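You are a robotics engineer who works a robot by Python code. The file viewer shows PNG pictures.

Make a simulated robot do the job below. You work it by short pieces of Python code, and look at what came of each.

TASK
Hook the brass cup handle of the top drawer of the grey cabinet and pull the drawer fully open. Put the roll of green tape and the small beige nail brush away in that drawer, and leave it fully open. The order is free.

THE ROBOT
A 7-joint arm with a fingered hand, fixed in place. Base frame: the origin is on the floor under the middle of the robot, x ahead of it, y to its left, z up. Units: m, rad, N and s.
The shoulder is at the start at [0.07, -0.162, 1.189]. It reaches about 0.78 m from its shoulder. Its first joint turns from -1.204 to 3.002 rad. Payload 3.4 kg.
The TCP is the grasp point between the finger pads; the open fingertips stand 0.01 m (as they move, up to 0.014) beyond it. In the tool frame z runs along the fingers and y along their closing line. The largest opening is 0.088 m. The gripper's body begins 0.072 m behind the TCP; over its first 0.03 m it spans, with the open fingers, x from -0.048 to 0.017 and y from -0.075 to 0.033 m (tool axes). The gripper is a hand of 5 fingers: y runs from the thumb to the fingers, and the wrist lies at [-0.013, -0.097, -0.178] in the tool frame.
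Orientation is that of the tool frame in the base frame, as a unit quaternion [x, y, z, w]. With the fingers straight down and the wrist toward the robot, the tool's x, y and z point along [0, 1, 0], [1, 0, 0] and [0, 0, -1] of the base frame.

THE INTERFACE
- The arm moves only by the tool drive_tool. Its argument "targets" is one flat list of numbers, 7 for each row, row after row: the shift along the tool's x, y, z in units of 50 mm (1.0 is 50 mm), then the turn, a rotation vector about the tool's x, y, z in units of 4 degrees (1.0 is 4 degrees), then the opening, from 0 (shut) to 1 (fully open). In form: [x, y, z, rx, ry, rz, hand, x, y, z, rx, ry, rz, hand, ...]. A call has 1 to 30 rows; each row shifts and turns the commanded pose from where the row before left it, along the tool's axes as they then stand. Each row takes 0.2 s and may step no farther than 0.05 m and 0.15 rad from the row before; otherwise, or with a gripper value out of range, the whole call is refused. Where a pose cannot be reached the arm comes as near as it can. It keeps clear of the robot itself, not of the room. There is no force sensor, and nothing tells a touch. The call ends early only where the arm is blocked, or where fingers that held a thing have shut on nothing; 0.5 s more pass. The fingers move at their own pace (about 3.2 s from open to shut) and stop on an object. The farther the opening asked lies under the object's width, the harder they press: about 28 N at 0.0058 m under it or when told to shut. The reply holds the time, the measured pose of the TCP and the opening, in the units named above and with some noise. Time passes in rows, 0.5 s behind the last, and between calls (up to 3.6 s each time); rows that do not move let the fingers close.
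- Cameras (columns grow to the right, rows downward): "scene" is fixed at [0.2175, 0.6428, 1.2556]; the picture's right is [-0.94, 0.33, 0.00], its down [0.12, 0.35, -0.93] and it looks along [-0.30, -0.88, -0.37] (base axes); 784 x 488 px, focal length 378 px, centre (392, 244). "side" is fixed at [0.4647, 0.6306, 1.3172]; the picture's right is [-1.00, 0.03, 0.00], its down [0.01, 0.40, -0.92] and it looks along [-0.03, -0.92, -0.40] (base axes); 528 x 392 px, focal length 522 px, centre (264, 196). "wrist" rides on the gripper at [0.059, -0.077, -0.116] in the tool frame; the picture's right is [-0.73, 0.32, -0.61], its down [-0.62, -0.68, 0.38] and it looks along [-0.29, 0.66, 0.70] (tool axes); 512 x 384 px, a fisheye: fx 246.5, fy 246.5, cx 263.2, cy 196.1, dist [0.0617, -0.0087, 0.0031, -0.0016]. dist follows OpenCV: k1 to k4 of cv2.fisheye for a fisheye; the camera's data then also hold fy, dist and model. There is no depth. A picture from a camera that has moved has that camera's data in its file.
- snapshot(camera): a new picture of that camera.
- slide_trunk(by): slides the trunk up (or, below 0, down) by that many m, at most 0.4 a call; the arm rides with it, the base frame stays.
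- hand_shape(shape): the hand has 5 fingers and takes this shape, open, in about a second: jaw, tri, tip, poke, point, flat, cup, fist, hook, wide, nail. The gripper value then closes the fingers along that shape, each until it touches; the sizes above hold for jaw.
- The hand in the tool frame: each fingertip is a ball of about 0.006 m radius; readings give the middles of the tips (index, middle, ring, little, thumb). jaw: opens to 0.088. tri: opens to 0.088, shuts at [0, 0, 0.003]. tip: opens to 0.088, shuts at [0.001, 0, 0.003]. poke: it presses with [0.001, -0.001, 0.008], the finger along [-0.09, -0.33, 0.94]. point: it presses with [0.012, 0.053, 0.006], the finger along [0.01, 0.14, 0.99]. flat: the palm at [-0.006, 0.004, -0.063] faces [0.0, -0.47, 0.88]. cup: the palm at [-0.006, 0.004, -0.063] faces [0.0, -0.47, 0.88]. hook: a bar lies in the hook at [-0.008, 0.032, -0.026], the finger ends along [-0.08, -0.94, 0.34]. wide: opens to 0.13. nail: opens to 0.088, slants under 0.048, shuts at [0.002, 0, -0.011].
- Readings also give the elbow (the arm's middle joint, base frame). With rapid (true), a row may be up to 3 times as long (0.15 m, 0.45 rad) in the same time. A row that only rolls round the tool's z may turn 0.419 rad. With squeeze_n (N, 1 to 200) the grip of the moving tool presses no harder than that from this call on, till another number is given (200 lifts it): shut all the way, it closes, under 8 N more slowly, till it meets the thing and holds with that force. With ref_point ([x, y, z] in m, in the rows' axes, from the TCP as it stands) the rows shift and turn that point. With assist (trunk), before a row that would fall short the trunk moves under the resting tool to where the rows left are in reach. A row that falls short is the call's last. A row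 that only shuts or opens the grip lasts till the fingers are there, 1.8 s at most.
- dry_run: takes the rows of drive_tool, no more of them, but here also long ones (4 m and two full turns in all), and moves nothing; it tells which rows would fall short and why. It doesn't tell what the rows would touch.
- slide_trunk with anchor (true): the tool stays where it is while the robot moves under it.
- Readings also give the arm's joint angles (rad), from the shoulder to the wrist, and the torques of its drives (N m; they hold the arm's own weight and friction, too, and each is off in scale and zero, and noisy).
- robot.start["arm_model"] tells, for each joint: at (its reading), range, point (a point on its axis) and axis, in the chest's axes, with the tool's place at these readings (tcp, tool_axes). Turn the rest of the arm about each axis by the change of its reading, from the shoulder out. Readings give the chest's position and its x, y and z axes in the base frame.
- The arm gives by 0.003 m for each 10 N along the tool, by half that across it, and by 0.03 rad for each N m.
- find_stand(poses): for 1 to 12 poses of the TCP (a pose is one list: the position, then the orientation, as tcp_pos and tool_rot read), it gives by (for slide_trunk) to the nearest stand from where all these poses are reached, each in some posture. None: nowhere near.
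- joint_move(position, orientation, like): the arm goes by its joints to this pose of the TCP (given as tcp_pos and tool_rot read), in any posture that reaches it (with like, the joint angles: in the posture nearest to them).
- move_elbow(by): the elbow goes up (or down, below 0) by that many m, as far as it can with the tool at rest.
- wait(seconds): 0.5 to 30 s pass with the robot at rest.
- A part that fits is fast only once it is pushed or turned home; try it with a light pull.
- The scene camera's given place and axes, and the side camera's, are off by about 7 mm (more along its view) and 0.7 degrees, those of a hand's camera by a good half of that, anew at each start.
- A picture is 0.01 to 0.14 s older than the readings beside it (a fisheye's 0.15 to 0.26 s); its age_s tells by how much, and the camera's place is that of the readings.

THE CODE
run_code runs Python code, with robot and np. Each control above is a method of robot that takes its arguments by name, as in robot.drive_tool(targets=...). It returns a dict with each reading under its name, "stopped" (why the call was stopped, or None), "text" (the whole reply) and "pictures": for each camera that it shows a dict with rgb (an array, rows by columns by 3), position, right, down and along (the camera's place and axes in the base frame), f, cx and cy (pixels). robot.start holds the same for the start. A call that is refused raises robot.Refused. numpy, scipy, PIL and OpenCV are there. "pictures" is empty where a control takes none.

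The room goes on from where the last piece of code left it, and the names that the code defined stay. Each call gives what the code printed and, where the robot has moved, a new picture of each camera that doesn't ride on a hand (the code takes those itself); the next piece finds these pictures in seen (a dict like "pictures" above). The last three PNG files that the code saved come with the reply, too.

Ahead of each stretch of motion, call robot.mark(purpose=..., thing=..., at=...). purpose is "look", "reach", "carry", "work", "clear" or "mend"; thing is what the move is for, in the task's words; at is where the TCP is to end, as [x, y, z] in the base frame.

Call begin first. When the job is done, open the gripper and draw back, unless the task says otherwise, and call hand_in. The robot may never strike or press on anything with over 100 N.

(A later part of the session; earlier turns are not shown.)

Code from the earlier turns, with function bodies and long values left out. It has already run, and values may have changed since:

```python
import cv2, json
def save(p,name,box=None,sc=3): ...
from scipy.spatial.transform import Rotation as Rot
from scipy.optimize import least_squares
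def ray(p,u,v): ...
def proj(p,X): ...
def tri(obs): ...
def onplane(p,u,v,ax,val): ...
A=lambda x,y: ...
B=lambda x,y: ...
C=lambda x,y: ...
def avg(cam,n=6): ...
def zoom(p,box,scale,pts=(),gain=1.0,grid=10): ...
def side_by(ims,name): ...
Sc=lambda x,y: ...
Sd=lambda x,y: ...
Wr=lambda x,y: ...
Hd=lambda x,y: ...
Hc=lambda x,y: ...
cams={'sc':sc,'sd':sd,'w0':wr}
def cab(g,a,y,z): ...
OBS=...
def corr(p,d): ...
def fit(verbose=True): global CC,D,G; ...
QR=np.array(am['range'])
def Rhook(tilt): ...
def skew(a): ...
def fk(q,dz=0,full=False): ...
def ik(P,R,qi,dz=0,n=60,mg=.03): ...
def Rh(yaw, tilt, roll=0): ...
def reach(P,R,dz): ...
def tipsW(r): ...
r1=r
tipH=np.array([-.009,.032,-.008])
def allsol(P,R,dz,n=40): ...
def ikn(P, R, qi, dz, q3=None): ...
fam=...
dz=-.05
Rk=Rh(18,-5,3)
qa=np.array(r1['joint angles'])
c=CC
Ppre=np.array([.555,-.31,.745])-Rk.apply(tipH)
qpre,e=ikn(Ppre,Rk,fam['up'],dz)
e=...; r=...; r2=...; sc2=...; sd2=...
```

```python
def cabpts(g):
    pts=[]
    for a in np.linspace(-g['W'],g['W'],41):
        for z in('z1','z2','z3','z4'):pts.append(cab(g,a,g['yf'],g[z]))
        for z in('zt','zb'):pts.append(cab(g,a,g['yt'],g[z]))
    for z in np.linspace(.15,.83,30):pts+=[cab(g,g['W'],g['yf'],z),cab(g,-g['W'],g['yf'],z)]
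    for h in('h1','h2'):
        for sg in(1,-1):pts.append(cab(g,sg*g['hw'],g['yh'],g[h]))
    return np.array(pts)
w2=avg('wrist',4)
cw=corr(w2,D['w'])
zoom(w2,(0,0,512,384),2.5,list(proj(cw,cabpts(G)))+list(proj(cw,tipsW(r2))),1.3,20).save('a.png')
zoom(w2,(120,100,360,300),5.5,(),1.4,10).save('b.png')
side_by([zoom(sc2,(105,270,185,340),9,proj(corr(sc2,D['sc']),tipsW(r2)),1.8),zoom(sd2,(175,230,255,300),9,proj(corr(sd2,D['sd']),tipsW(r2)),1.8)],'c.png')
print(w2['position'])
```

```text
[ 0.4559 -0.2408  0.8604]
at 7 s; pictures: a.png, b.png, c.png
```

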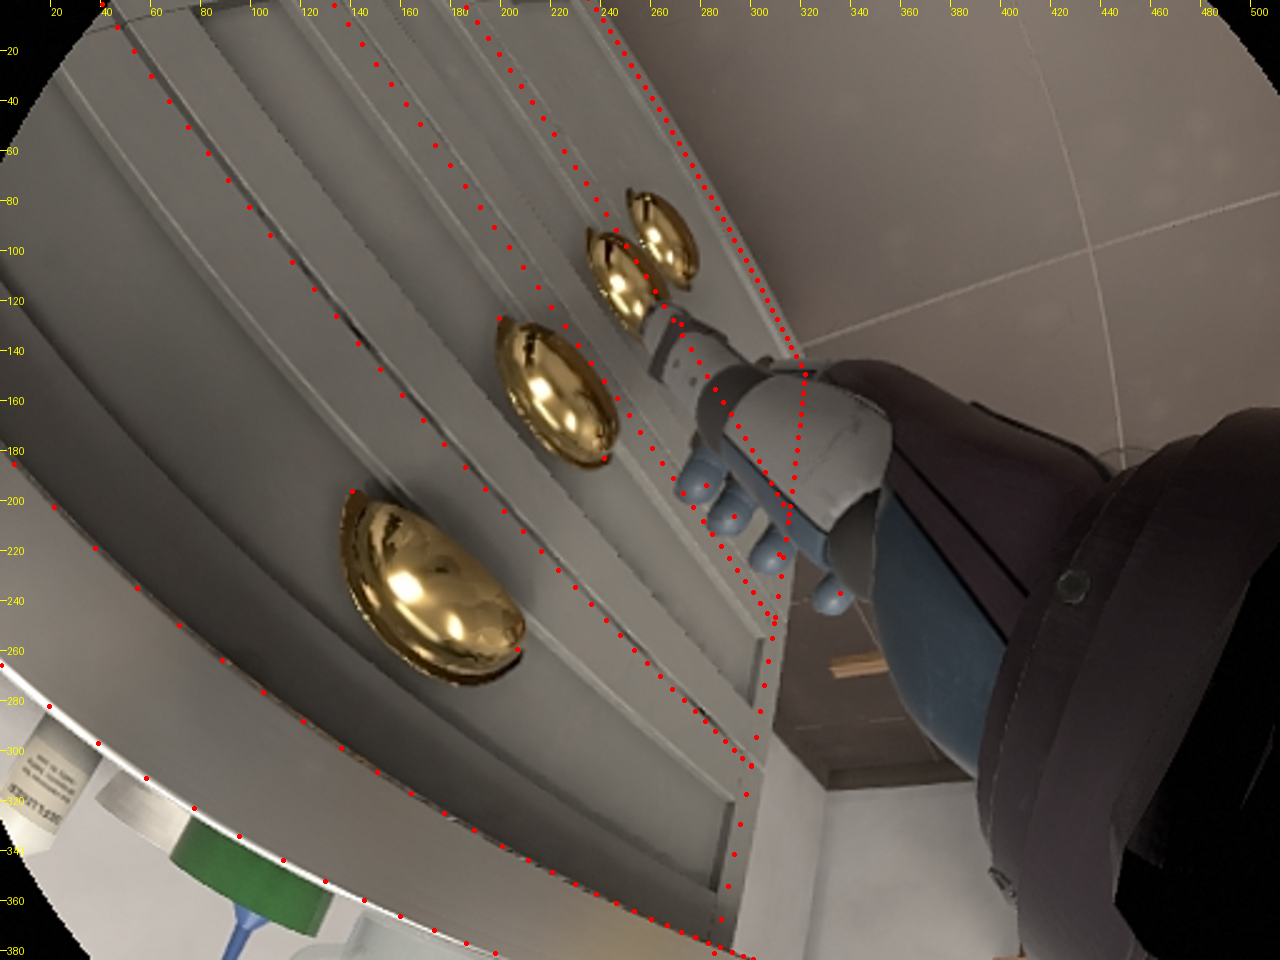

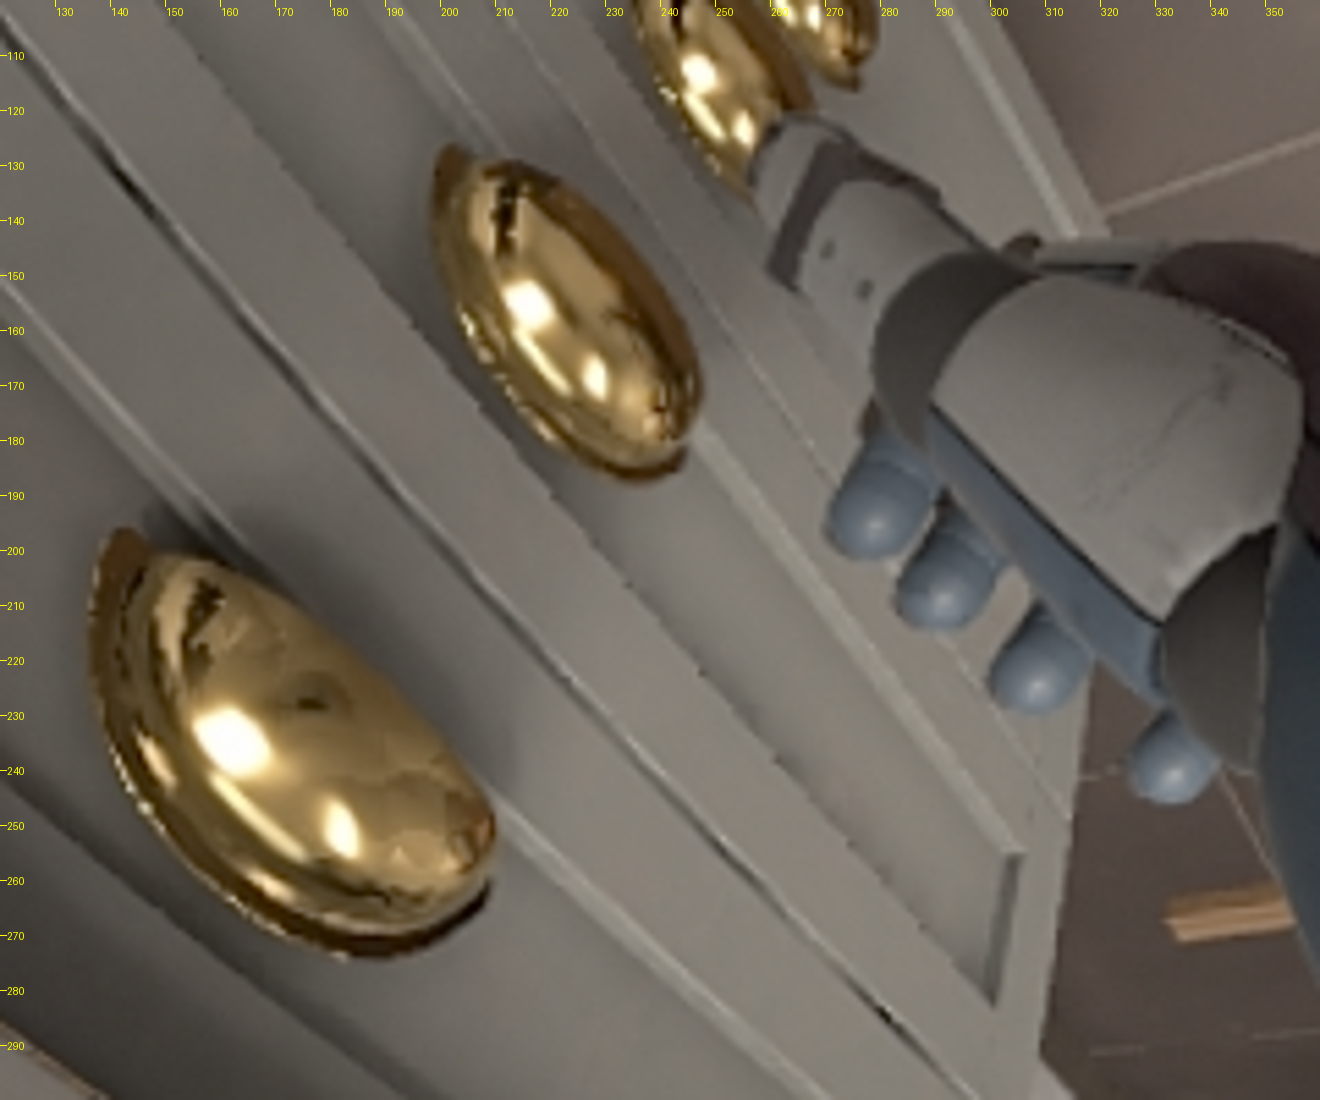

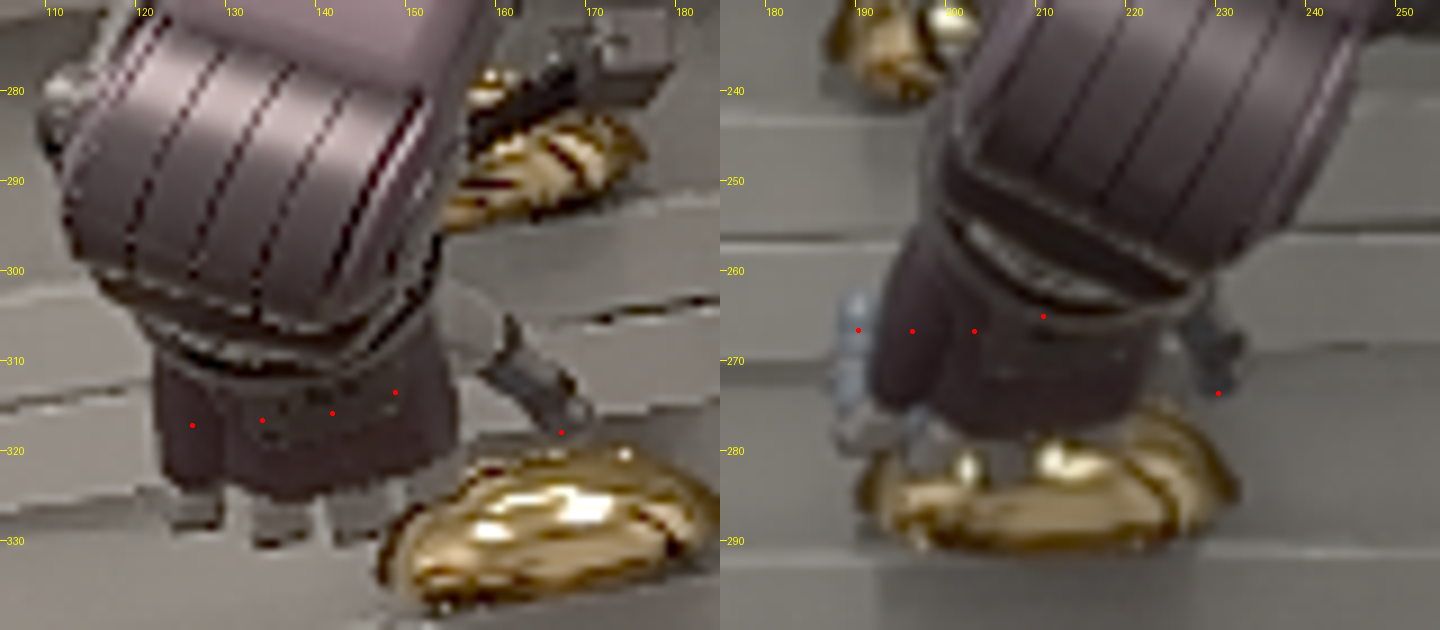

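```python
cams['w2']=w2
W2=lambda x,y:('w2',120+x/5.5,100+y/5.5)
W2f=lambda x,y:('w2',x/2.5,y/2.5)
t2=tipsW(r2)
OBS[15]=(OBS[15][0],[Hd(104,288),Hc(716,300)],.7)
OBS+=[
(lambda g:cab(g,-g['hw'],g['yh'],g['h1']),[W2(124,528)],.8),
(lambda g:cab(g,g['hw'],g['yh'],g['h1']),[W2(491,890)],1.5),
(lambda g:cab(g,-g['hw'],g['yh'],g['h2']),[W2(453,143)],.8),
(lambda g:cab(g,g['hw'],g['yh'],g['h2']),[W2(686,453)],1.2),
(lambda g:t2[0],[W2(873,515)],2),(lambda g:t2[1],[W2(940,587)],2),(lambda g:t2[2],[W2(1032,672)],2),(lambda g:t2[3],[W2(1170,762)],3),
(lambda g:cab(g,g['W'],g['yf'],g['z1']),[W2f(765,771)],.8),
]
hl=lambda y,z:(lambda g:(cab(g,-.3,g[y],g[z]),cab(g,.3,g[y],g[z])))
LINES=[(hl('yf','z1'),[W2(0,35),W2(127,185),W2(400,498),W2(563,682),W2(882,1013),W2f(125,25),W2f(262,212)],1.5),
(hl('yf','z2'),[W2(520,30),W2(660,227),W2(838,475)],1.2),
(hl('yt','zt'),[W2f(0,662),W2f(150,783),W2f(330,890),W2f(510,958),Wr(236,1056),Wr(400,715),Wr(560,420)],1.5),
(hl('yt','zb'),[W2f(0,445),W2f(235,665),W2f(455,820),W2f(750,958)],1.5),
(lambda g:(cab(g,g['W'],g['yf'],0),cab(g,g['W'],g['yf'],1)),[W2f(735,945),W2f(773,725),W2f(785,640)],1),
]
fit()
for h,cam,pts in[('h1','w2',[W2(*a) for a in[(165,553),(215,560),(290,603),(360,660),(420,722),(470,780),(495,825)]]),
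 ('h2','w2',[W2(*a) for a in[(490,159),(530,168),(590,212),(650,283),(690,345),(702,395)]]),
 ('h1','w0',[Wr(*a) for a in[(497,469),(470,475),(443,495),(424,523),(413,560),(413,590)]]),
 ('h1','sd',[Hd(300,341),Hd(180,331),Hd(430,328)])]:
    print(h,cam,[tuple(np.round(onplane(CC[c],u,v,2,G[h])[:2]-[G['cx'],G['yh']],4).tolist()) for c,u,v in pts])
print('rail top',[onplane(CC['w2'],*W2(*a)[1:],1,G['yf']) for a in[(0,287),(250,548),(505,800),(830,1095)]])
print('flange top',[onplane(CC['w2'],*W2(*a)[1:],1,G['yh']) for a in[(88,660),(115,770),(190,870),(280,930),(380,958)]])
```

```text
rms 0.8013353599931972 {'sc': array([-0.0018, -0.0015, -0.0079,  0.0002, -0.0126, -0.0046]), 'sd': array([-0.0011, -0.001 ,  0.0075, -0.0036,  0.0079,  0.0012]), 'w': array([ 0.002 ,  0.0015, -0.0128,  0.0019, -0.0179, -0.    ])}
cx=0.5501±0.0011, yf=-0.4393±0.0016, yaw=0.0019±0.0036, W=0.2967±0.0013, Wt=0.2977±0.0013, yt=-0.4092±0.0015, zt=0.8701±0.0012, zb=0.8324±0.0012, yb=-0.9798±0.0115, z1=0.6933±0.0017, z2=0.5576±0.0023, z3=0.4215±0.0028, z4=0.1528±0.0044, yp=-0.5028±0.0037, Wp=0.2998±0.0017, hw=0.0511±0.0005, yh=-0.4366±0.0016, h1=0.7475±0.0016, h2=0.6121±0.0021, tx=0.5602±0.0017, ty=-0.4806±0.0025, tz=0.8900±0.0021, bx=0.5760±0.0022, by=-0.6889±0.0046, bz=0.8987±0.0025
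[-0.   0.8  0.  -1.  -0.2 -0.2  1.   0.   0.2 -0.3 -0.1 -0.1 -0.5  0.2  0.7 -0.1  0.3 -0.1  0.2 -0.1 -0.3 -0.1 -2.  -0.6 -0.2  0.6 -1.9 -0.5  0.3  0.7 -0.7
  0.2 -0.6  0.4  0.3 -0.3  1.  -0.1 -0.2 -0.1 -0.7  0.3  0.8 -0.3  0.4 -0.2  1.4 -0.1  1.4  0.3  0.5 -0.8  0.1 -0.1  0.1  0.1  0.2 -0.8  0.9  0.3  0.2 -0.7
 -0.9  0.4 -0.4  6.2 -0.  -0.   0.6 -0.1 -2.2 -1.1 -0.2 -0.2 -0.6  0.  -1.2  1.1  0.  -0.2 -0.1  0.3 -0.   0.   0.3  0.1  0.6  0.5  0.5 -0.7 -0.3  0.4  0.1
 -0.3 -0.5 -1.   0.5  0.1  0.2 -0.4  0.1  0.  -0.8  0.1 -0.7  0.3 -0.1  0.2  0.2 -0.9 -0.2  0.5  0.3  0.3  1.3  0.3  0.9 -0.1  1.6 -0.2  0.8 -0.4  0.1  0.1
  0.9  0.5  0.2  0.6  0.5 -0.3 -0.  -0.7 -0.6 -1.  -0.4  0.3  0.9 -0.7  0.4 -0.9  0.1  0.1 -0.7  0.3 -0.2 -1.  -0.1  0.2 -0.3 -0.2 -0.8  0.  -1.  -0.4 -0.2
 -0.2  0.8 -0.3  0.7  0.1  0.6  0.4 -2.1  0.3 -2.5 -0. ]
h1 w2 [(-0.0438, 0.0042), (-0.0389, 0.0139), (-0.0263, 0.0211), (-0.0112, 0.0241), (0.0051, 0.0236), (0.0212, 0.0215), (0.0341, 0.0164)]
h2 w2 [(-0.0436, 0.0065), (-0.0369, 0.0143), (-0.0206, 0.0208), (0.0021, 0.0228), (0.0215, 0.0217), (0.0358, 0.0155)]
h1 w0 [(0.0475, 0.0046), (0.0343, 0.0164), (0.0148, 0.024), (-0.005, 0.0254), (-0.0256, 0.0207), (-0.0392, 0.013)]
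h1 sd [(-0.0002, 0.0321), (0.03, 0.0259), (-0.0322, 0.0265)]
rail top [array([ 0.4554, -0.4393,  0.7311]), array([ 0.5206, -0.4393,  0.7294]), array([ 0.5974, -0.4393,  0.7287]), array([ 0.7333, -0.4393,  0.728 ])]
flange top [array([ 0.5078, -0.4366,  0.77  ]), array([ 0.5222, -0.4366,  0.7813]), array([ 0.5429, -0.4366,  0.7861]), array([ 0.5634, -0.4366,  0.7842]), array([ 0.5847, -0.4366,  0.776 ])]
at 7 s; pictures: none, as the robot has not moved
```

```python
HC=np.array([.550,-.439,.7475])
u,v=np.meshgrid(np.linspace(0,np.pi,120),np.linspace(0,np.pi/2,45))
shell=np.stack([.044*np.cos(u),.026*np.sin(u)*np.cos(v),.032*np.sin(u)*np.sin(v)],-1).reshape(-1,3)
from scipy.spatial import cKDTree
tree=cKDTree(shell)
tp=np.array(r2['fingertips'])
def chain(i):
    k=[1,1,1,.85][i];t=tp[i];d=t+k*np.array([0,.015,-.0055]);p_=d+k*np.array([0,.0095,-.023]);m=p_+k*np.array([0,-.03,-.035])
    pts=np.r_[np.linspace(t,d,6),np.linspace(d,p_,8),np.linspace(p_,m,6)]
    return pts,np.r_[[.0058]*6,[.0063]*8,[.007]*6]
FM=[chain(i) for i in range(4)]+[(np.linspace(tp[4],tp[4]+[-.012,-.04,-.03],8),np.full(8,.007))]
def clear(R,X):  # X: middle tip relative to HC
    o=[]
    for pts,rad in FM:
        w=X+R.apply(pts-tp[1]);o.append(((tree.query(w)[0]-rad).min(),(w[:,1]-rad).min()))
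    return np.array(o)
for ori in[(18,-5,3),(18,0,0),(15,0,0),(22,0,0),(18,5,0),(18,5,-5),(18,10,0),(18,-10,5),(8,0,0)]:
    R=Rh(*ori);best=None
    for x in np.arange(-.016,.0241,.004):
        for y in(.008,.009,.010,.011):
            z=-.006
            while clear(R,np.array([x,y,z+.001])).min()>.001 and z<.03:z+=.001
            if best is None or z>best[2]+1e-6:best=np.array([x,y,z])
    X=best.copy()
    while clear(R,X)[:,0].min()>0 and X[1]<.04:X[1]+=.0005
    print(ori,best,'tips',np.round((best+R.apply(tp-tp[1]))*1000).astype(int).tolist(),'pull',round(X[1],4),np.round(clear(R,X)[:,0]*1000,1))
```

```text
(18, -5, 3) [-0.012  0.008 -0.003] tips [[-28, 8, 0], [-12, 8, -3], [1, 17, 3], [11, 32, 13], [-68, 19, -14]] pull 0.0095 [ 2.4  9.3 -0.3  4.6 24.7]
(18, 0, 0) [-0.012  0.008 -0.002] tips [[-28, 9, 2], [-12, 8, -2], [1, 18, 3], [12, 34, 11], [-68, 19, -13]] pull 0.01 [ 1.6  8.7 -0.5  6.  24.6]
(15, 0, 0) [-0.012  0.008  0.   ] tips [[-28, 9, 4], [-12, 8, 0], [2, 17, 5], [13, 33, 13], [-67, 21, -11]] pull 0.0095 [ 0.6  8.6 -0.2  5.  24.4]
(22, 0, 0) [-0.012  0.008 -0.004] tips [[-28, 7, 0], [-12, 8, -4], [1, 19, 1], [10, 35, 9], [-68, 15, -15]] pull 0.0095 [ 3.4 10.  -0.3  6.4 23.9]
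(18, 5, 0) [-0.012  0.008 -0.001] tips [[-28, 9, 2], [-12, 8, -1], [1, 18, 3], [11, 35, 10], [-68, 18, -14]] pull 0.0095 [ 2.   9.2 -0.1  6.3 24.3]
(18, 5, -5) [-0.012  0.008  0.001] tips [[-28, 9, 6], [-12, 8, 1], [1, 18, 4], [12, 35, 9], [-68, 17, -8]] pull 0.0095 [ 1.1  8.8 -0.3  6.6 22.7]
(18, 10, 0) [-0.012  0.008  0.   ] tips [[-28, 9, 3], [-12, 8, 0], [1, 18, 4], [11, 36, 10], [-67, 16, -15]] pull 0.0095 [ 1.9  9.2 -0.2  7.  24.1]
(18, -10, 5) [-0.016  0.008 -0.005] tips [[-32, 8, -2], [-16, 8, -5], [-3, 17, 2], [7, 31, 13], [-72, 20, -15]] pull 0.01 [ 1.   8.6 -0.3  3.4 28.6]
(8, 0, 0) [-0.004  0.008  0.003] tips [[-20, 11, 7], [-4, 8, 3], [11, 15, 8], [24, 29, 16], [-57, 28, -8]] pull 0.0095 [ 1.3  8.6 -0.4  5.4 19.5]
at 7 s; pictures: none, as the robot has not moved
```

```python
from scipy.spatial.transform import Slerp
cmdP=Ppre.copy();cmdR=Rk
def rows_for(poses,P=None,R=None):
    P=cmdP if P is None else P;R=cmdR if R is None else R;out=[]
    for p_,r_,h in poses:
        out+=list(R.inv().apply(p_-P)/.05)+list(np.degrees((R.inv()*r_).as_rotvec())/4)+[float(h)];P,R=p_,r_
    return [float(x) for x in out]
for ori in[(18,-5,3),(12,-10,3),(12,-15,0),(15,-10,0),(18,0,0)]:
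    R=Rh(*ori)
    ps=[(np.array([.545,y,.75])-R.apply(tipH),R,1) for y in[-.43]+list(np.arange(-.40,.03,.02))]
    x=robot.dry_run(targets=rows_for(ps));print(ori,x['text'][:600])
def rx(v,a):c,s_=np.cos(a),np.sin(a);return np.array([v[0],c*v[1]-s_*v[2],s_*v[1]+c*v[2]])
def mkFM(a1,a2,a3):
    out=[];T=[]
    for i in range(4):
        k=[1,1,1,.85][i];t=tp[i];d=t+k*np.array([0,.015,-.0055]);p_=d+k*np.array([0,.0095,-.023]);m=p_+k*np.array([0,-.03,-.035])
        p2=m+rx(p_-m,a1);d2=p2+rx(d-p_,a1+a2);t2_=d2+rx(t-d,a1+a2+a3);T.append(t2_)
        out.append((np.r_[np.linspace(t2_,d2,6),np.linspace(d2,p2,8),np.linspace(p2,m,6)],np.r_[[.0058]*6,[.0063]*8,[.007]*6]))
    return out+[FM[4]],np.array(T+[tp[4]])
def search(F,T,R,xs=np.arange(-.016,.0281,.004)):
    pts=R.apply(np.concatenate([f[0] for f in F])-T[1]);rad=np.concatenate([f[1] for f in F]);tw=R.apply(T-T[1])
    y=-(pts[:,1]-rad).min()+.0005;res=[]
    for x in xs:
        z=-.025
        while (tree.query(pts+[x,y,z+.001])[0]-rad).min()>.001 and z<.03:z+=.001
        res.append(round((z+tw[:3,2].max())*1000))
    return round(y*1000,1),res,np.round((tw+[0,y,0])*1000).astype(int).tolist()
for c in(0,20,35):
    F,T=mkFM(*np.radians(c)*np.array([.35,.38,.27]))
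    for ori in[(18,-5,3),(22,-5,0),(12,-10,3),(15,-10,0),(20,-10,-5),(12,-15,0)]:print(c,ori,*search(F,T,Rh(*ori)))
```

```text
(18, -5, 3) would fall short: row 21, 22, 23 (row 21: joint 3, 6 at its end (1 is at the shoulder); short by 0.02 m and 0.017 rad; no clear posture reaches the last pose from here; it does with the tool turned by [0.349, 0.07, 0.384] rad about the base axes; with assist the robot looks for a place from which the rows are in reach)
fingertips at the last pose, as now bent (base frame): [[0.529, 0.02, 0.753], [0.546, 0.02, 0.751], [0.558, 0.029, 0.757], [0.569, 0.044, 0.767], [0.49, 0.031, 0.74]]
(12, -10, 3) would fall short: row 21, 22, 23 (row 21: joint 2, 3, 6 at its end (1 is at the shoulder); short by 0.011 m and 0.017 rad; no clear posture reaches the last pose from here; it does with the tool turned by [0.349, 0.017, 0.384] rad about the base axes; with assist the robot looks for a place from which the rows are in reach)
fingertips at the last pose, as now bent (base frame): [[0.529, 0.021, 0.754], [0.546, 0.019, 0.751], [0.56, 0.026, 0.758], [0.572, 0.04, 0.768], [0.492, 0.037, 0.743]]
(12, -15, 0) would fall short: row 22, 23 (row 22: joint 2, 3, 6 at its end (1 is at the shoulder); short by 0.022 m and 0.0 rad; no clear posture reaches the last pose from here; it does with the tool turned by [0.384, -0.017, 0.349] rad about the base axes; with assist the robot looks for a place from which the rows are in reach)
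fingertips at the last pose, as now bent (base frame): [[0.529, 0.022, 0.755], [0.546, 0.02, 0.75], [0.56, 0.027, 0.756], [0.572, 0.039, 0.767], [0.491, 0.038, 0.748]]
(15, -10, 0) would fall short: row 21, 22, 23 (row 21: joint 2, 3, 6 at its end (1 is at the shoulder); short by 0.011 m and 0.017 rad; no clear posture reaches the last pose from here; it does with the tool turned by [0.367, 0.035, 0.367] rad about the base axes; with assist the robot looks for a place from which the rows are in reach)
fingertips at the last pose, as now bent (base frame): [[0.529, 0.021, 0.754], [0.546, 0.02, 0.75], [0.559, 0.027, 0.756], [0.571, 0.041, 0.766], [0.49, 0.034, 0.745]]
(18, 0, 0) would fall short: row 17, 18, 19, 20, 21, 22, 23 (row 17: joint 3, 6 at its end (1 is at the shoulder); short by 0.023 m and 0.017 rad; no clear posture reaches the last pose from here; it does with the tool turned by [0.349, 0.122, 0.367] rad about the base axes; with assist the robot looks for a place from which the rows are in reach)
fingertips at the last pose, as now bent (base frame): [[0.528, 0.02, 0.754], [0.546, 0.02, 0.751], [0.558, 0.029, 0.756], [0.569, 0.045, 0.764], [0.49, 0.03, 0.741]]
0 (18, -5, 3) 6.3 [-15, -14, -13, 5, 4, 2, -1, -5, -6, -7, -7, -6] [[-16, 6, 3], [0, 6, 0], [13, 15, 6], [23, 31, 16], [-56, 18, -11]]
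0 (22, -5, 0) 7.2 [2, 2, 2, 2, 0, -3, -5, -6, -7, -7, -7, -10] [[-16, 6, 4], [0, 7, 0], [13, 17, 5], [22, 34, 14], [-57, 15, -8]]
0 (12, -10, 3) 6.3 [-18, -18, -18, -17, -16, 3, 1, -2, -6, -7, -8, -7] [[-16, 8, 4], [0, 6, 0], [14, 14, 6], [26, 27, 17], [-54, 24, -8]]
0 (15, -10, 0) 6.3 [-17, -17, -16, -15, 4, 2, -1, -4, -6, -7, -8, -7] [[-16, 7, 5], [0, 6, 0], [14, 14, 5], [26, 28, 16], [-56, 21, -6]]
0 (20, -10, -5) 6.9 [-10, -9, 6, 5, 3, 1, -2, -4, -5, -9, -11, -16] [[-15, 6, 6], [0, 7, 0], [14, 16, 4], [25, 32, 13], [-57, 17, -2]]
0 (12, -15, 0) 6.3 [-18, -18, -18, -17, -16, -14, 1, -2, -5, -7, -7, -6] [[-15, 7, 5], [0, 6, 0], [14, 13, 6], [27, 26, 17], [-55, 24, -3]]
20 (18, -5, 3) 6.3 [-14, -13, -12, -10, 11, 9, 1, -5, -6, -7, -7, -6] [[-16, 6, 3], [0, 6, 0], [13, 15, 6], [23, 30, 14], [-54, 14, -22]]
20 (22, -5, 0) 7.2 [10, 10, 10, 8, 5, -3, -5, -6, -7, -7, -7, -5] [[-16, 6, 4], [0, 7, 0], [13, 17, 5], [22, 33, 12], [-55, 11, -20]]
20 (12, -10, 3) 6.3 [-17, -16, -16, -15, -14, -11, 7, -2, -6, -7, -8, -7] [[-16, 8, 4], [0, 6, 0], [14, 14, 6], [26, 26, 15], [-53, 21, -20]]
20 (15, -10, 0) 6.3 [-16, -15, -15, -14, -11, 10, 4, -4, -6, -7, -8, -7] [[-16, 7, 5], [0, 6, 0], [14, 14, 5], [26, 28, 14], [-55, 18, -18]]
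20 (20, -10, -5) 6.9 [-9, -8, 13, 13, 11, 6, -2, -4, -5, -5, -6, -11] [[-15, 6, 6], [0, 7, 0], [14, 16, 4], [25, 31, 11], [-57, 13, -13]]
20 (12, -15, 0) 6.3 [-16, -16, -16, -16, -15, -12, 7, 0, -5, -7, -7, -6] [[-15, 7, 5], [0, 6, 0], [14, 13, 6], [27, 25, 15], [-54, 22, -15]]
35 (18, -5, 3) 9.1 [-7, -4, 2, 4, -3, -4, -6, -7, -7, -7, -6, -4] [[-16, 9, 3], [0, 9, 0], [13, 18, 6], [24, 32, 13], [-52, 13, -29]]
35 (22, -5, 0) 10.2 [-4, -4, -5, -5, -6, -6, -7, -7, -7, -7, -5, 0] [[-16, 9, 4], [0, 10, 0], [13, 20, 5], [23, 35, 11], [-54, 9, -27]]
35 (12, -10, 3) 8.0 [-15, -15, -14, -13, -12, 4, -1, -5, -7, -7, -7, -6] [[-16, 9, 4], [0, 8, 0], [14, 15, 6], [26, 28, 14], [-52, 19, -28]]
35 (15, -10, 0) 8.1 [-14, -13, -12, -11, 2, 4, -4, -6, -7, -8, -7, -5] [[-16, 9, 5], [0, 8, 0], [14, 16, 5], [26, 29, 13], [-54, 16, -25]]
35 (20, -10, -5) 9.1 [-1, 4, 7, 1, -2, -3, -4, -5, -5, -5, -4, -5] [[-15, 9, 6], [0, 9, 0], [14, 19, 4], [25, 33, 10], [-56, 12, -21]]
35 (12, -15, 0) 6.8 [-15, -15, -15, -14, -13, -11, 8, -3, -5, -7, -7, -6] [[-15, 8, 5], [0, 7, 0], [14, 14, 6], [27, 25, 14], [-54, 20, -23]]
at 7 s; pictures: scene, side
```

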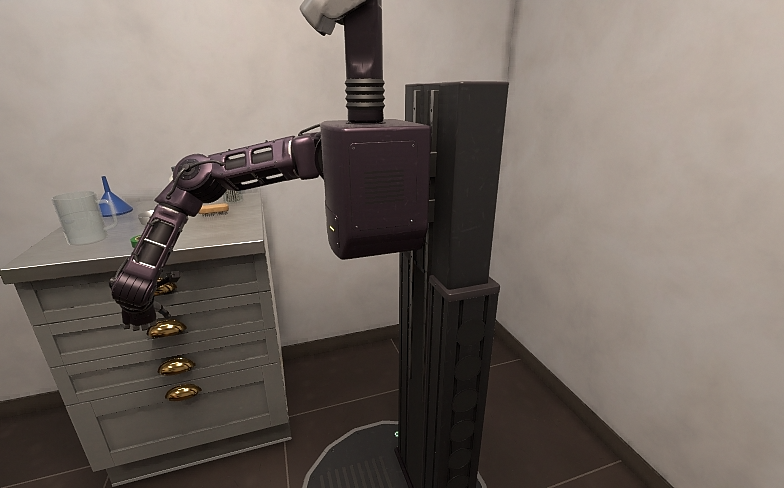

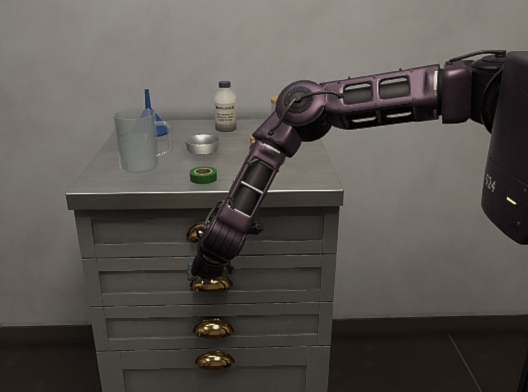

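```python
hand=1.0
def seg(P1,R1,P2,R2,h1,h2,n):
    sl=Slerp([0,1],Rot.concatenate([R1,R2]));out=[]
    for i in range(1,n+1):
        t=i/n;t=.5*t+.5*(3*t*t-2*t**3)
        out.append((P1+(P2-P1)*t,sl(t),h2))
    return out
def run(poses,**kw):
    global cmdP,cmdR,hand,r
    r=robot.drive_tool(targets=rows_for(poses),**kw)
    cmdP,cmdR,hand=poses[-1];cmdP=cmdP.copy()
    print(r['text']);print('stopped',r['stopped'],'err mm',np.round((np.array(r['tcp_pos'])-cmdP)*1000,1),'deg',np.round(np.degrees((Rot.from_quat(r['tool_rot'])*cmdR.inv()).as_rotvec()),2))
    return r
def go(P,R=None,h=None,n=5,**kw):
    return run(seg(cmdP,cmdR,np.array(P,float),cmdR if R is None else R,hand,hand if h is None else h,n),**kw)
Rk=Rh(20,-9,-4)
tgt=np.array([.545,-.424,.727])-Rk.apply([-.0086,.020,-.010])
robot.mark(purpose='reach',thing='brass cup handle of the top drawer',at=list(tgt+[0,-.007,.025]))
go(tgt,Rk,.82,7)
r3=r;print(tipsW(r))
w3=avg('wrist',3);cw=corr(w3,D['w'])
zoom(w3,(0,0,512,384),2.5,list(proj(cw,cabpts(G)))+list(proj(cw,tipsW(r))),1.3,20).save('a.png')
zoom(w3,(150,100,390,340),5,(),1.5,10).save('b.png')
```

```text
time_s: 8.7
tcp_pos: [0.5418, -0.4381, 0.7462]
tool_rot: [-0.153, 0.745, -0.644, 0.087]
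width: 0.0328
shape: hook
fingertips: [[0.0066, 0.02, -0.018], [-0.0094, 0.0221, -0.0134], [-0.0233, 0.0177, -0.0166], [-0.0385, 0.0123, -0.0294], [0.042, 0.0417, -0.0354]]
joint angles: [1.265, 0.63, -2.138, 1.014, 0.885, -1.114, -1.028]
joint torques: [11.7, 1.66, 2.48, -1.19, -0.2, -0.36, 0.06]
elbow: [0.3155, -0.3231, 1.0446]
joints allow a turn about the tool's z of: [2.618, -0.524]
trunk travel left (down, up): [-0.625, 0.315]
chest position: [0.0002, -0.0013, 1.1391]
chest axes: [[1.0, 0.0, -0.001], [0.0, 1.0, 0.0018], [0.001, -0.0018, 1.0]]
stopped None err mm [-0.8  0.6  0.5] deg [ 0.04 -0.13 -0.09]
[[ 0.5274 -0.4211  0.7297]
 [ 0.5437 -0.4197  0.7259]
 [ 0.5562 -0.4125  0.7298]
 [ 0.5669 -0.3961  0.7361]
 [ 0.486  -0.4142  0.7135]]
at 9 s; pictures: scene, side, a.png, b.png
```

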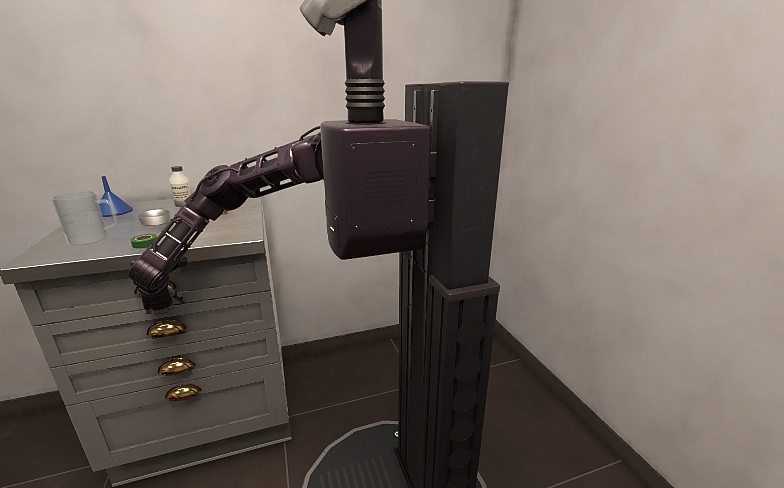

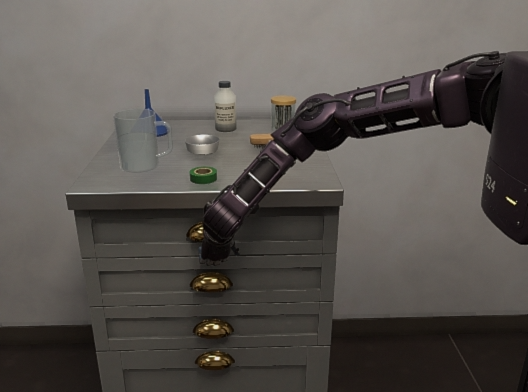

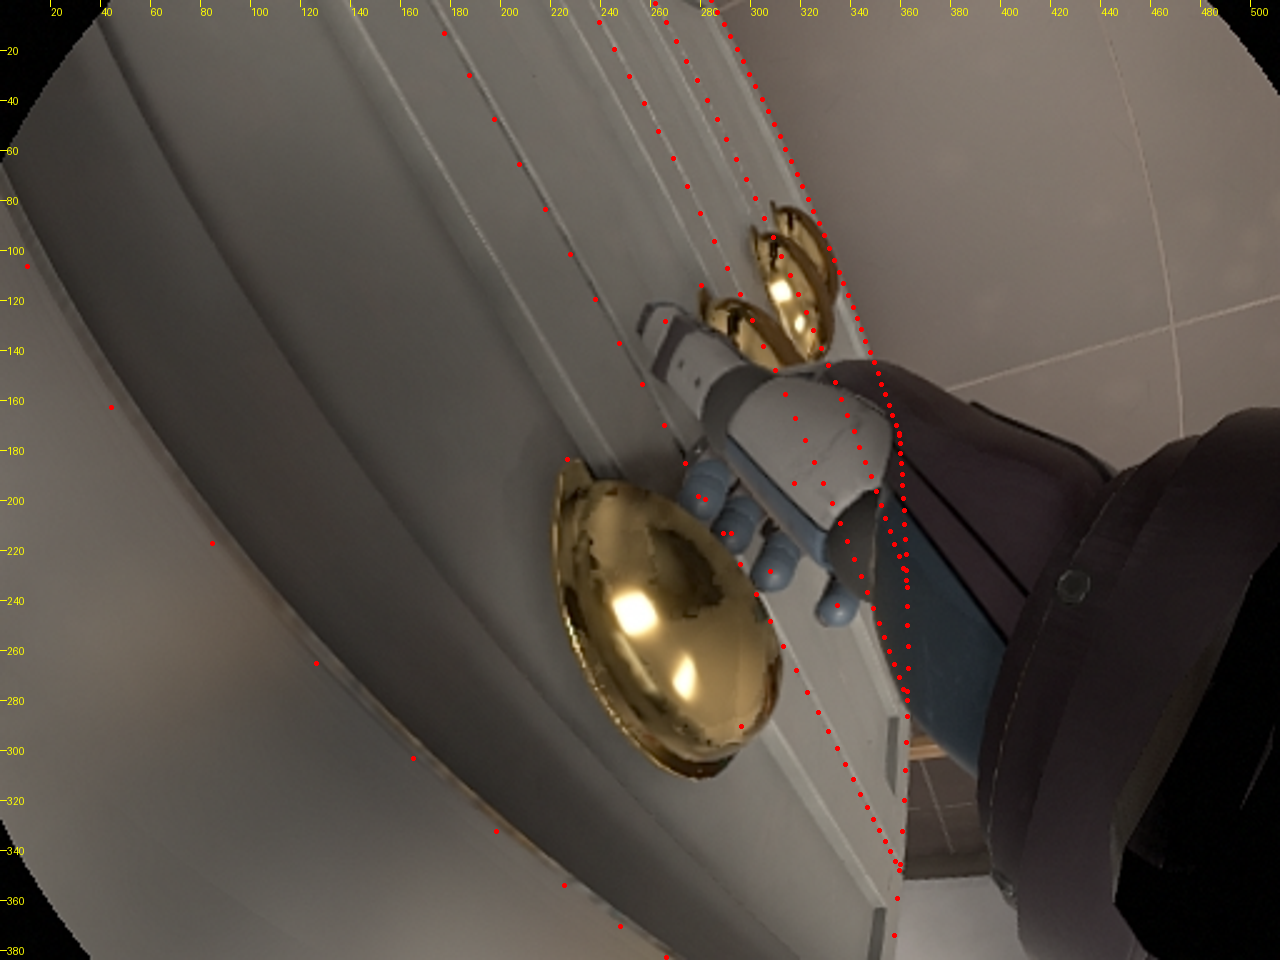

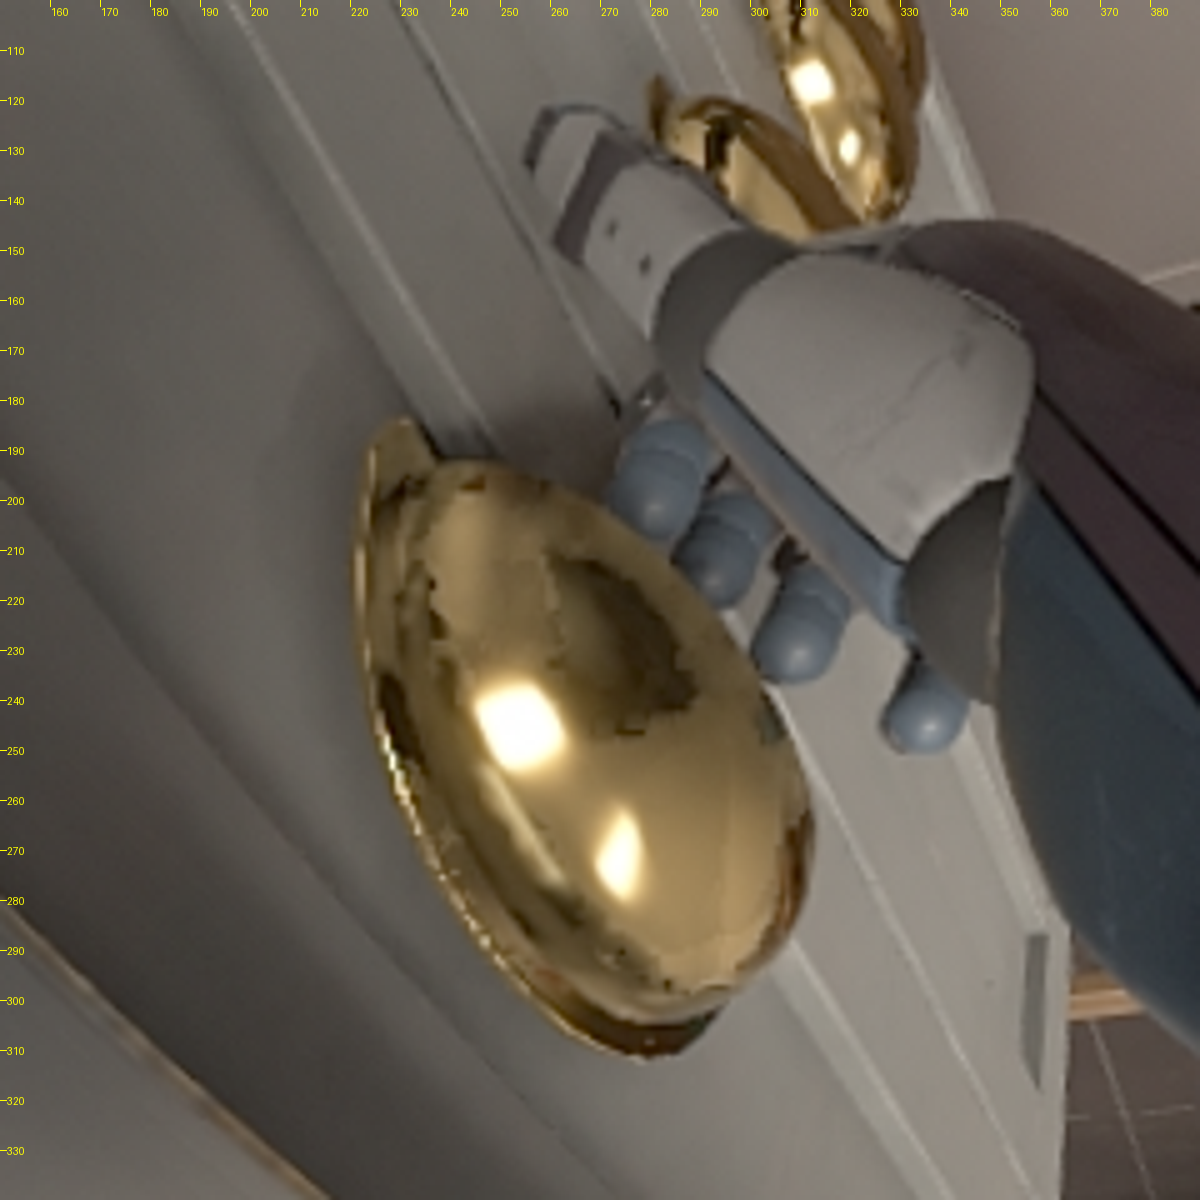

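```python
cams['w3']=w3
W3=lambda x,y:('w3',150+x/5,100+y/5)
W3f=lambda x,y:('w3',x/2.5,y/2.5)
t3=tipsW(r3)
OBS+=[(lambda g:cab(g,-g['hw'],g['yh'],g['h1']),[W3(402,419)],.8),
(lambda g:cab(g,-g['hw'],g['yh'],g['h2']),[W3(659,74)],.8),
(lambda g:t3[0],[W3(654,498)],2),(lambda g:t3[1],[W3(716,568)],2),(lambda g:t3[2],[W3(793,643)],2),(lambda g:t3[3],[W3(919,716)],2.5),
(lambda g:cab(g,g['W'],g['yf'],g['z1']),[W3f(902,870)],1)]
LINES+=[(hl('yf','z1'),[W3(428,60),W3(520,230),W3(612,400),W3(810,765),W3(912,980),W3(1027,1195),W3f(440,20)],1.5),
(hl('yt','zb'),[W3f(10,190),W3f(150,440),W3f(370,705),W3f(560,872),W3f(675,955)],3)]
fit()
print('rim',[tuple(np.round(onplane(CC['w3'],*W3(*a)[1:],2,G['h1'])[:2]-[G['cx'],G['yf']],4).tolist()) for a in[(450,459),(520,466),(610,510),(700,586),(760,672),(805,775),(815,830)]])
F,T=mkFM(.077,.12,.084);print(T-np.array(r3['fingertips']))
print(search(F,T,Rk))
```

```text
rms 0.7708987339834111 {'sc': array([-0.0031, -0.0009, -0.0078,  0.0007, -0.0116, -0.0041]), 'sd': array([-0.0022, -0.0007,  0.0083, -0.0032,  0.0092,  0.0015]), 'w': array([ 0.0012,  0.0014, -0.0139,  0.0023, -0.0162,  0.0009])}
cx=0.5496±0.0010, yf=-0.4382±0.0010, yaw=0.0008±0.0030, W=0.2961±0.0011, Wt=0.2972±0.0012, yt=-0.4083±0.0013, zt=0.8707±0.0011, zb=0.8327±0.0012, yb=-0.9787±0.0114, z1=0.6944±0.0014, z2=0.5588±0.0019, z3=0.4230±0.0025, z4=0.1552±0.0039, yp=-0.5039±0.0036, Wp=0.2999±0.0017, hw=0.0508±0.0005, yh=-0.4350±0.0010, h1=0.7484±0.0013, h2=0.6139±0.0018, tx=0.5598±0.0017, ty=-0.4802±0.0025, tz=0.8904±0.0021, bx=0.5754±0.0020, by=-0.6888±0.0044, bz=0.8990±0.0025
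[-0.   0.7 -0.4 -0.8 -0.1 -0.   1.1  0.2  0.3 -0.3 -0.  -0.1 -0.4  0.4  0.7  0.1  0.3 -0.1  0.2 -0.1 -0.3 -0.2 -2.  -0.7 -0.2  0.5 -1.9 -0.6  0.3  0.6 -0.7
  0.2 -0.6  0.4  0.3 -0.3  1.  -0.1 -0.2 -0.1 -0.7  0.3  0.8 -0.3  0.3 -0.3  1.1  0.1  1.3  0.2  0.2 -0.7  0.2 -0.   0.3  0.1  0.3 -0.7  0.9  0.3  0.1 -0.6
 -1.1  0.4 -0.9  5.7  0.  -0.1  0.5 -0.2 -2.6 -1.3 -0.3 -0.3 -0.8 -0.1 -1.6  0.8  0.  -0.3 -0.1  0.3 -0.   0.   0.2  0.   0.7  0.5  0.5 -0.7 -0.3  0.4 -0.
 -0.3 -0.  -1.2  0.4  0.1  0.1 -0.4  0.5  0.2 -0.5  0.2 -0.4  0.3  1.1  0.6  0.7 -0.7  0.5  0.9  0.6  0.5  1.7  0.4  1.2 -0.1  1.9 -0.2  1.  -0.4  0.1  0.2
 -1.1 -0.1 -0.2 -0.5 -0.4 -0.5 -0.  -0.1 -0.   0.   0.7 -0.5 -0.5  0.   1.   0.6  0.3  0.7  0.5 -0.2  0.1 -0.6 -0.6 -1.  -0.5  0.3  0.8 -0.7  0.5 -0.8  0.2
  0.5 -0.3  0.6 -0.  -0.8 -0.1  0.2 -0.2 -0.1  0.  -0.4  0.7  0.2  0.1 -0.8 -0.3  0.  -0.1 -0.2 -0.5 -0.2 -0.8  0.1 -1.  -0.3 -0.4 -0.1  0.8 -0.3  0.8  0.1
  0.3  0.4 -2.3  0.3 -2.3  0.1]
rim [(-0.044, 0.0065), (-0.0406, 0.0143), (-0.0321, 0.0218), (-0.0193, 0.0273), (-0.005, 0.0289), (0.0135, 0.0278), (0.0243, 0.0252)]
[[-0.0003 -0.0008  0.    ]
 [ 0.0008  0.0009  0.0008]
 [-0.0009  0.0007 -0.0011]
 [-0.0005 -0.0008  0.0002]
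 [-0.0007  0.0001  0.    ]]
(np.float64(6.8), [-10, -9, 12, 12, 10, 5, -2, -4, -5, -6, -8, -12], [[-15, 6, 6], [0, 7, 0], [13, 16, 4], [24, 31, 12], [-56, 13, -12]])
at 9 s; pictures: none, as the robot has not moved
```

```python
b=cmdP.copy()
robot.mark(purpose='reach',thing='brass cup handle of the top drawer',at=list(b+[.001,-.0105,.029]))
run([(b+d,Rk,.82) for d in np.array([[.0005,-.005,.001],[.001,-.009,.003],[.001,-.0105,.007],[.001,-.0105,.013],[.001,-.0105,.020],[.001,-.0105,.026],[.001,-.0105,.029]])])
r4=r;print(tipsW(r))
w4=avg('wrist',3);cw=corr(w4,D['w'])
zoom(w4,(150,80,420,340),4.5,list(proj(cw,cabpts(G)))+list(proj(cw,tipsW(r))),1.5,10).save('b.png')
```

```text
time_s: 10.7
tcp_pos: [0.541, -0.4462, 0.7664]
tool_rot: [-0.166, 0.742, -0.645, 0.078]
width: 0.0348
shape: hook
fingertips: [[0.0066, 0.02, -0.018], [-0.0094, 0.0221, -0.0134], [-0.0233, 0.0177, -0.0166], [-0.0412, 0.0224, -0.025], [0.042, 0.0417, -0.0354]]
joint angles: [1.323, 0.684, -2.14, 1.105, 0.883, -1.166, -1.065]
joint torques: [23.22, 5.17, 5.0, -6.66, -3.08, -2.26, 0.59]
elbow: [0.3114, -0.334, 1.063]
joints allow a turn about the tool's z of: [2.793, -0.698]
trunk travel left (down, up): [-0.625, 0.315]
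chest position: [0.004, -0.0046, 1.1389]
chest axes: [[1.0, 0.0002, -0.0038], [-0.0002, 1.0, 0.0032], [0.0038, -0.0032, 1.0]]
stopped None err mm [-2.6  3.  -8.3] deg [-0.55  1.55  0.4 ]
[[ 0.526  -0.4295  0.7502]
 [ 0.5421 -0.428   0.7458]
 [ 0.5547 -0.4207  0.7493]
 [ 0.5679 -0.4061  0.7442]
 [ 0.4841 -0.4231  0.7351]]
at 11 s; pictures: scene, side, b.png
```

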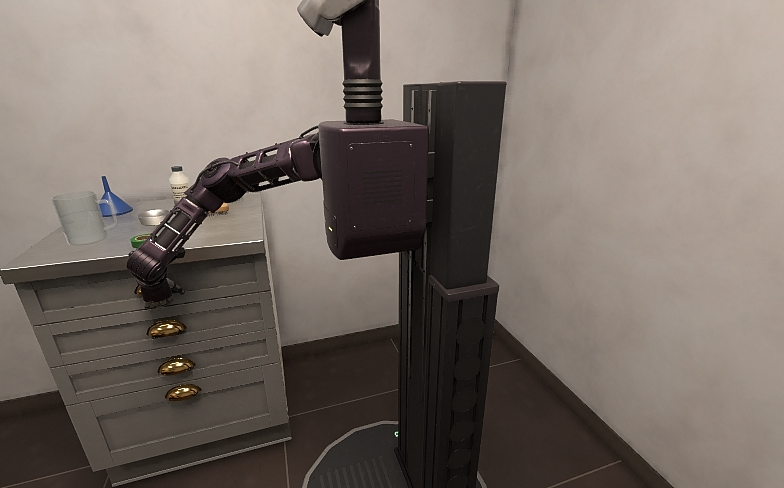

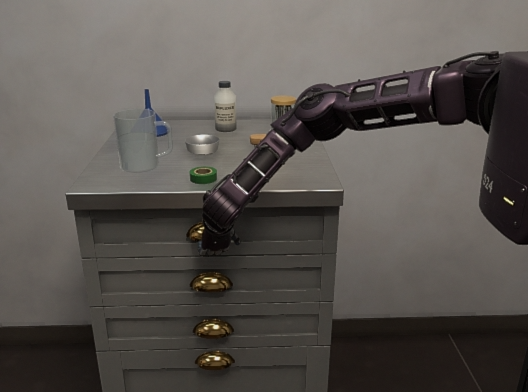

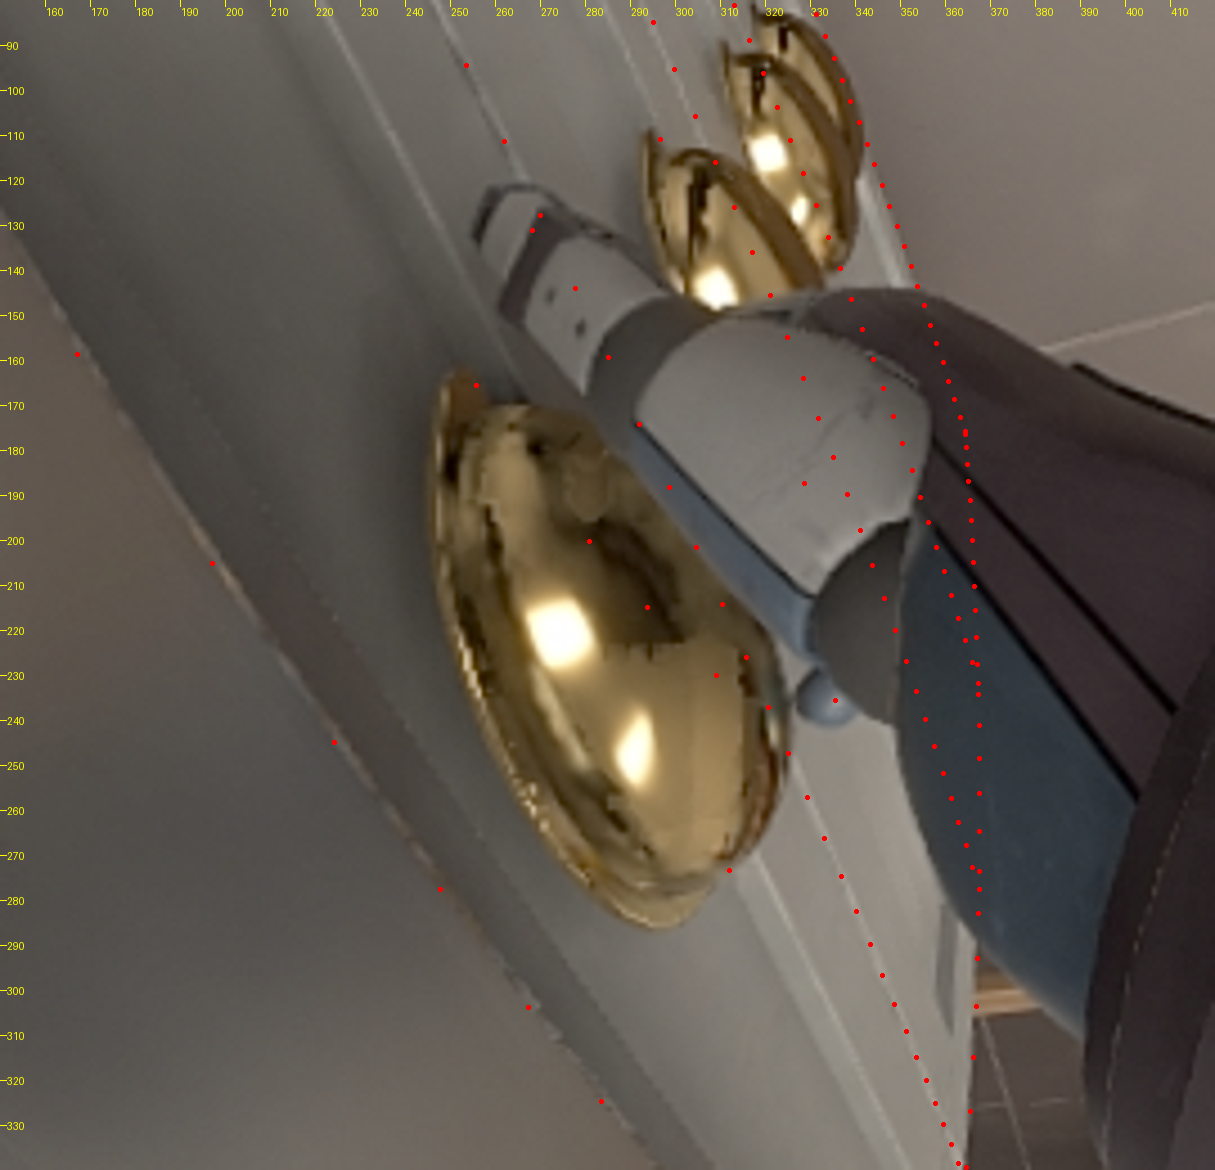

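```python
def Jat(q,X,dz=-.05):
    p,m,pts,ax=fk(np.array(q),dz,True);return np.cross(ax,X-pts).T,ax.T
dt=np.array(r4['joint torques'])-np.array(r3['joint torques'])
for i,X in enumerate(tipsW(r4)):
    J,_=Jat(r4['joint angles'],X);wt=1/np.array([.5,.5,.3,.3,.1,.1,.05])
    f,res,_,_=np.linalg.lstsq(J.T*wt[:,None],dt*wt,rcond=None);print(i,'force by hand',f,res)
```

```text
0 force by hand [ 3.6593 -4.1226 20.0374] [310.4585]
1 force by hand [ 3.2805 -4.4617 20.948 ] [138.4594]
2 force by hand [ 2.9272 -4.9094 21.7035] [39.0996]
3 force by hand [ 2.3702 -5.3402 22.0668] [4.136]
4 force by hand [ 6.7064 -3.3732 15.2626] [783.9214]
at 11 s; pictures: none, as the robot has not moved
```

```python
robot.mark(purpose='mend',thing='brass cup handle of the top drawer',at=list(b+[.005,-.007,.026]))
run([(b+d,Rk,.82) for d in np.array([[.001,-.0100,.021],[.002,-.009,.012],[.004,-.0075,.007],[.005,-.007,.008],[.005,-.007,.013],[.005,-.007,.018],[.005,-.007,.021]])])
r5=r;print(tipsW(r))
def force(r,ref,idx=range(4)):
    dt=np.array(r['joint torques'])-np.array(ref['joint torques'])
    for i in idx:
        J,_=Jat(r['joint angles'],tipsW(r)[i]);wt=1/np.array([.5,.5,.3,.3,.1,.1,.05])
        f,res,_,_=np.linalg.lstsq(J.T*wt[:,None],dt*wt,rcond=None);print(i,'force by hand',np.round(f,1),np.round(res,1))
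force(r,r3)
w4=avg('wrist',3);cw=corr(w4,D['w'])
zoom(w4,(150,80,420,340),4.5,list(proj(cw,cabpts(G)))+list(proj(cw,tipsW(r))),1.5,10).save('b.png')
```

```text
time_s: 12.6
tcp_pos: [0.5464, -0.4444, 0.7608]
tool_rot: [-0.161, 0.743, -0.645, 0.082]
width: 0.0345
shape: hook
fingertips: [[0.0066, 0.02, -0.018], [-0.0094, 0.0221, -0.0134], [-0.0233, 0.0177, -0.0166], [-0.039, 0.0174, -0.0272], [0.042, 0.0417, -0.0354]]
joint angles: [1.297, 0.658, -2.119, 1.045, 0.883, -1.141, -1.077]
joint torques: [19.29, 4.35, 3.81, -4.92, -2.05, -1.64, 0.31]
elbow: [0.3178, -0.3297, 1.0526]
joints allow a turn about the tool's z of: [2.618, -0.524]
trunk travel left (down, up): [-0.625, 0.315]
chest position: [0.0028, -0.003, 1.1394]
chest axes: [[1.0, 0.0002, -0.0028], [-0.0002, 1.0, 0.0028], [0.0028, -0.0028, 1.0]]
stopped None err mm [-1.2  1.3 -5.9] deg [-0.36  0.85  0.25]
[[ 0.5316 -0.4276  0.7445]
 [ 0.5478 -0.4261  0.7403]
 [ 0.5604 -0.4188  0.744 ]
 [ 0.5716 -0.4036  0.7445]
 [ 0.4899 -0.421   0.7289]]
0 force by hand [ 2.  -3.1 13.1] [103.1]
1 force by hand [ 1.8 -3.3 13.6] [40.2]
2 force by hand [ 1.6 -3.6 14.1] [7.8]
3 force by hand [ 1.2 -3.9 14.5] [4.5]
at 13 s; pictures: scene, side, b.png
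```

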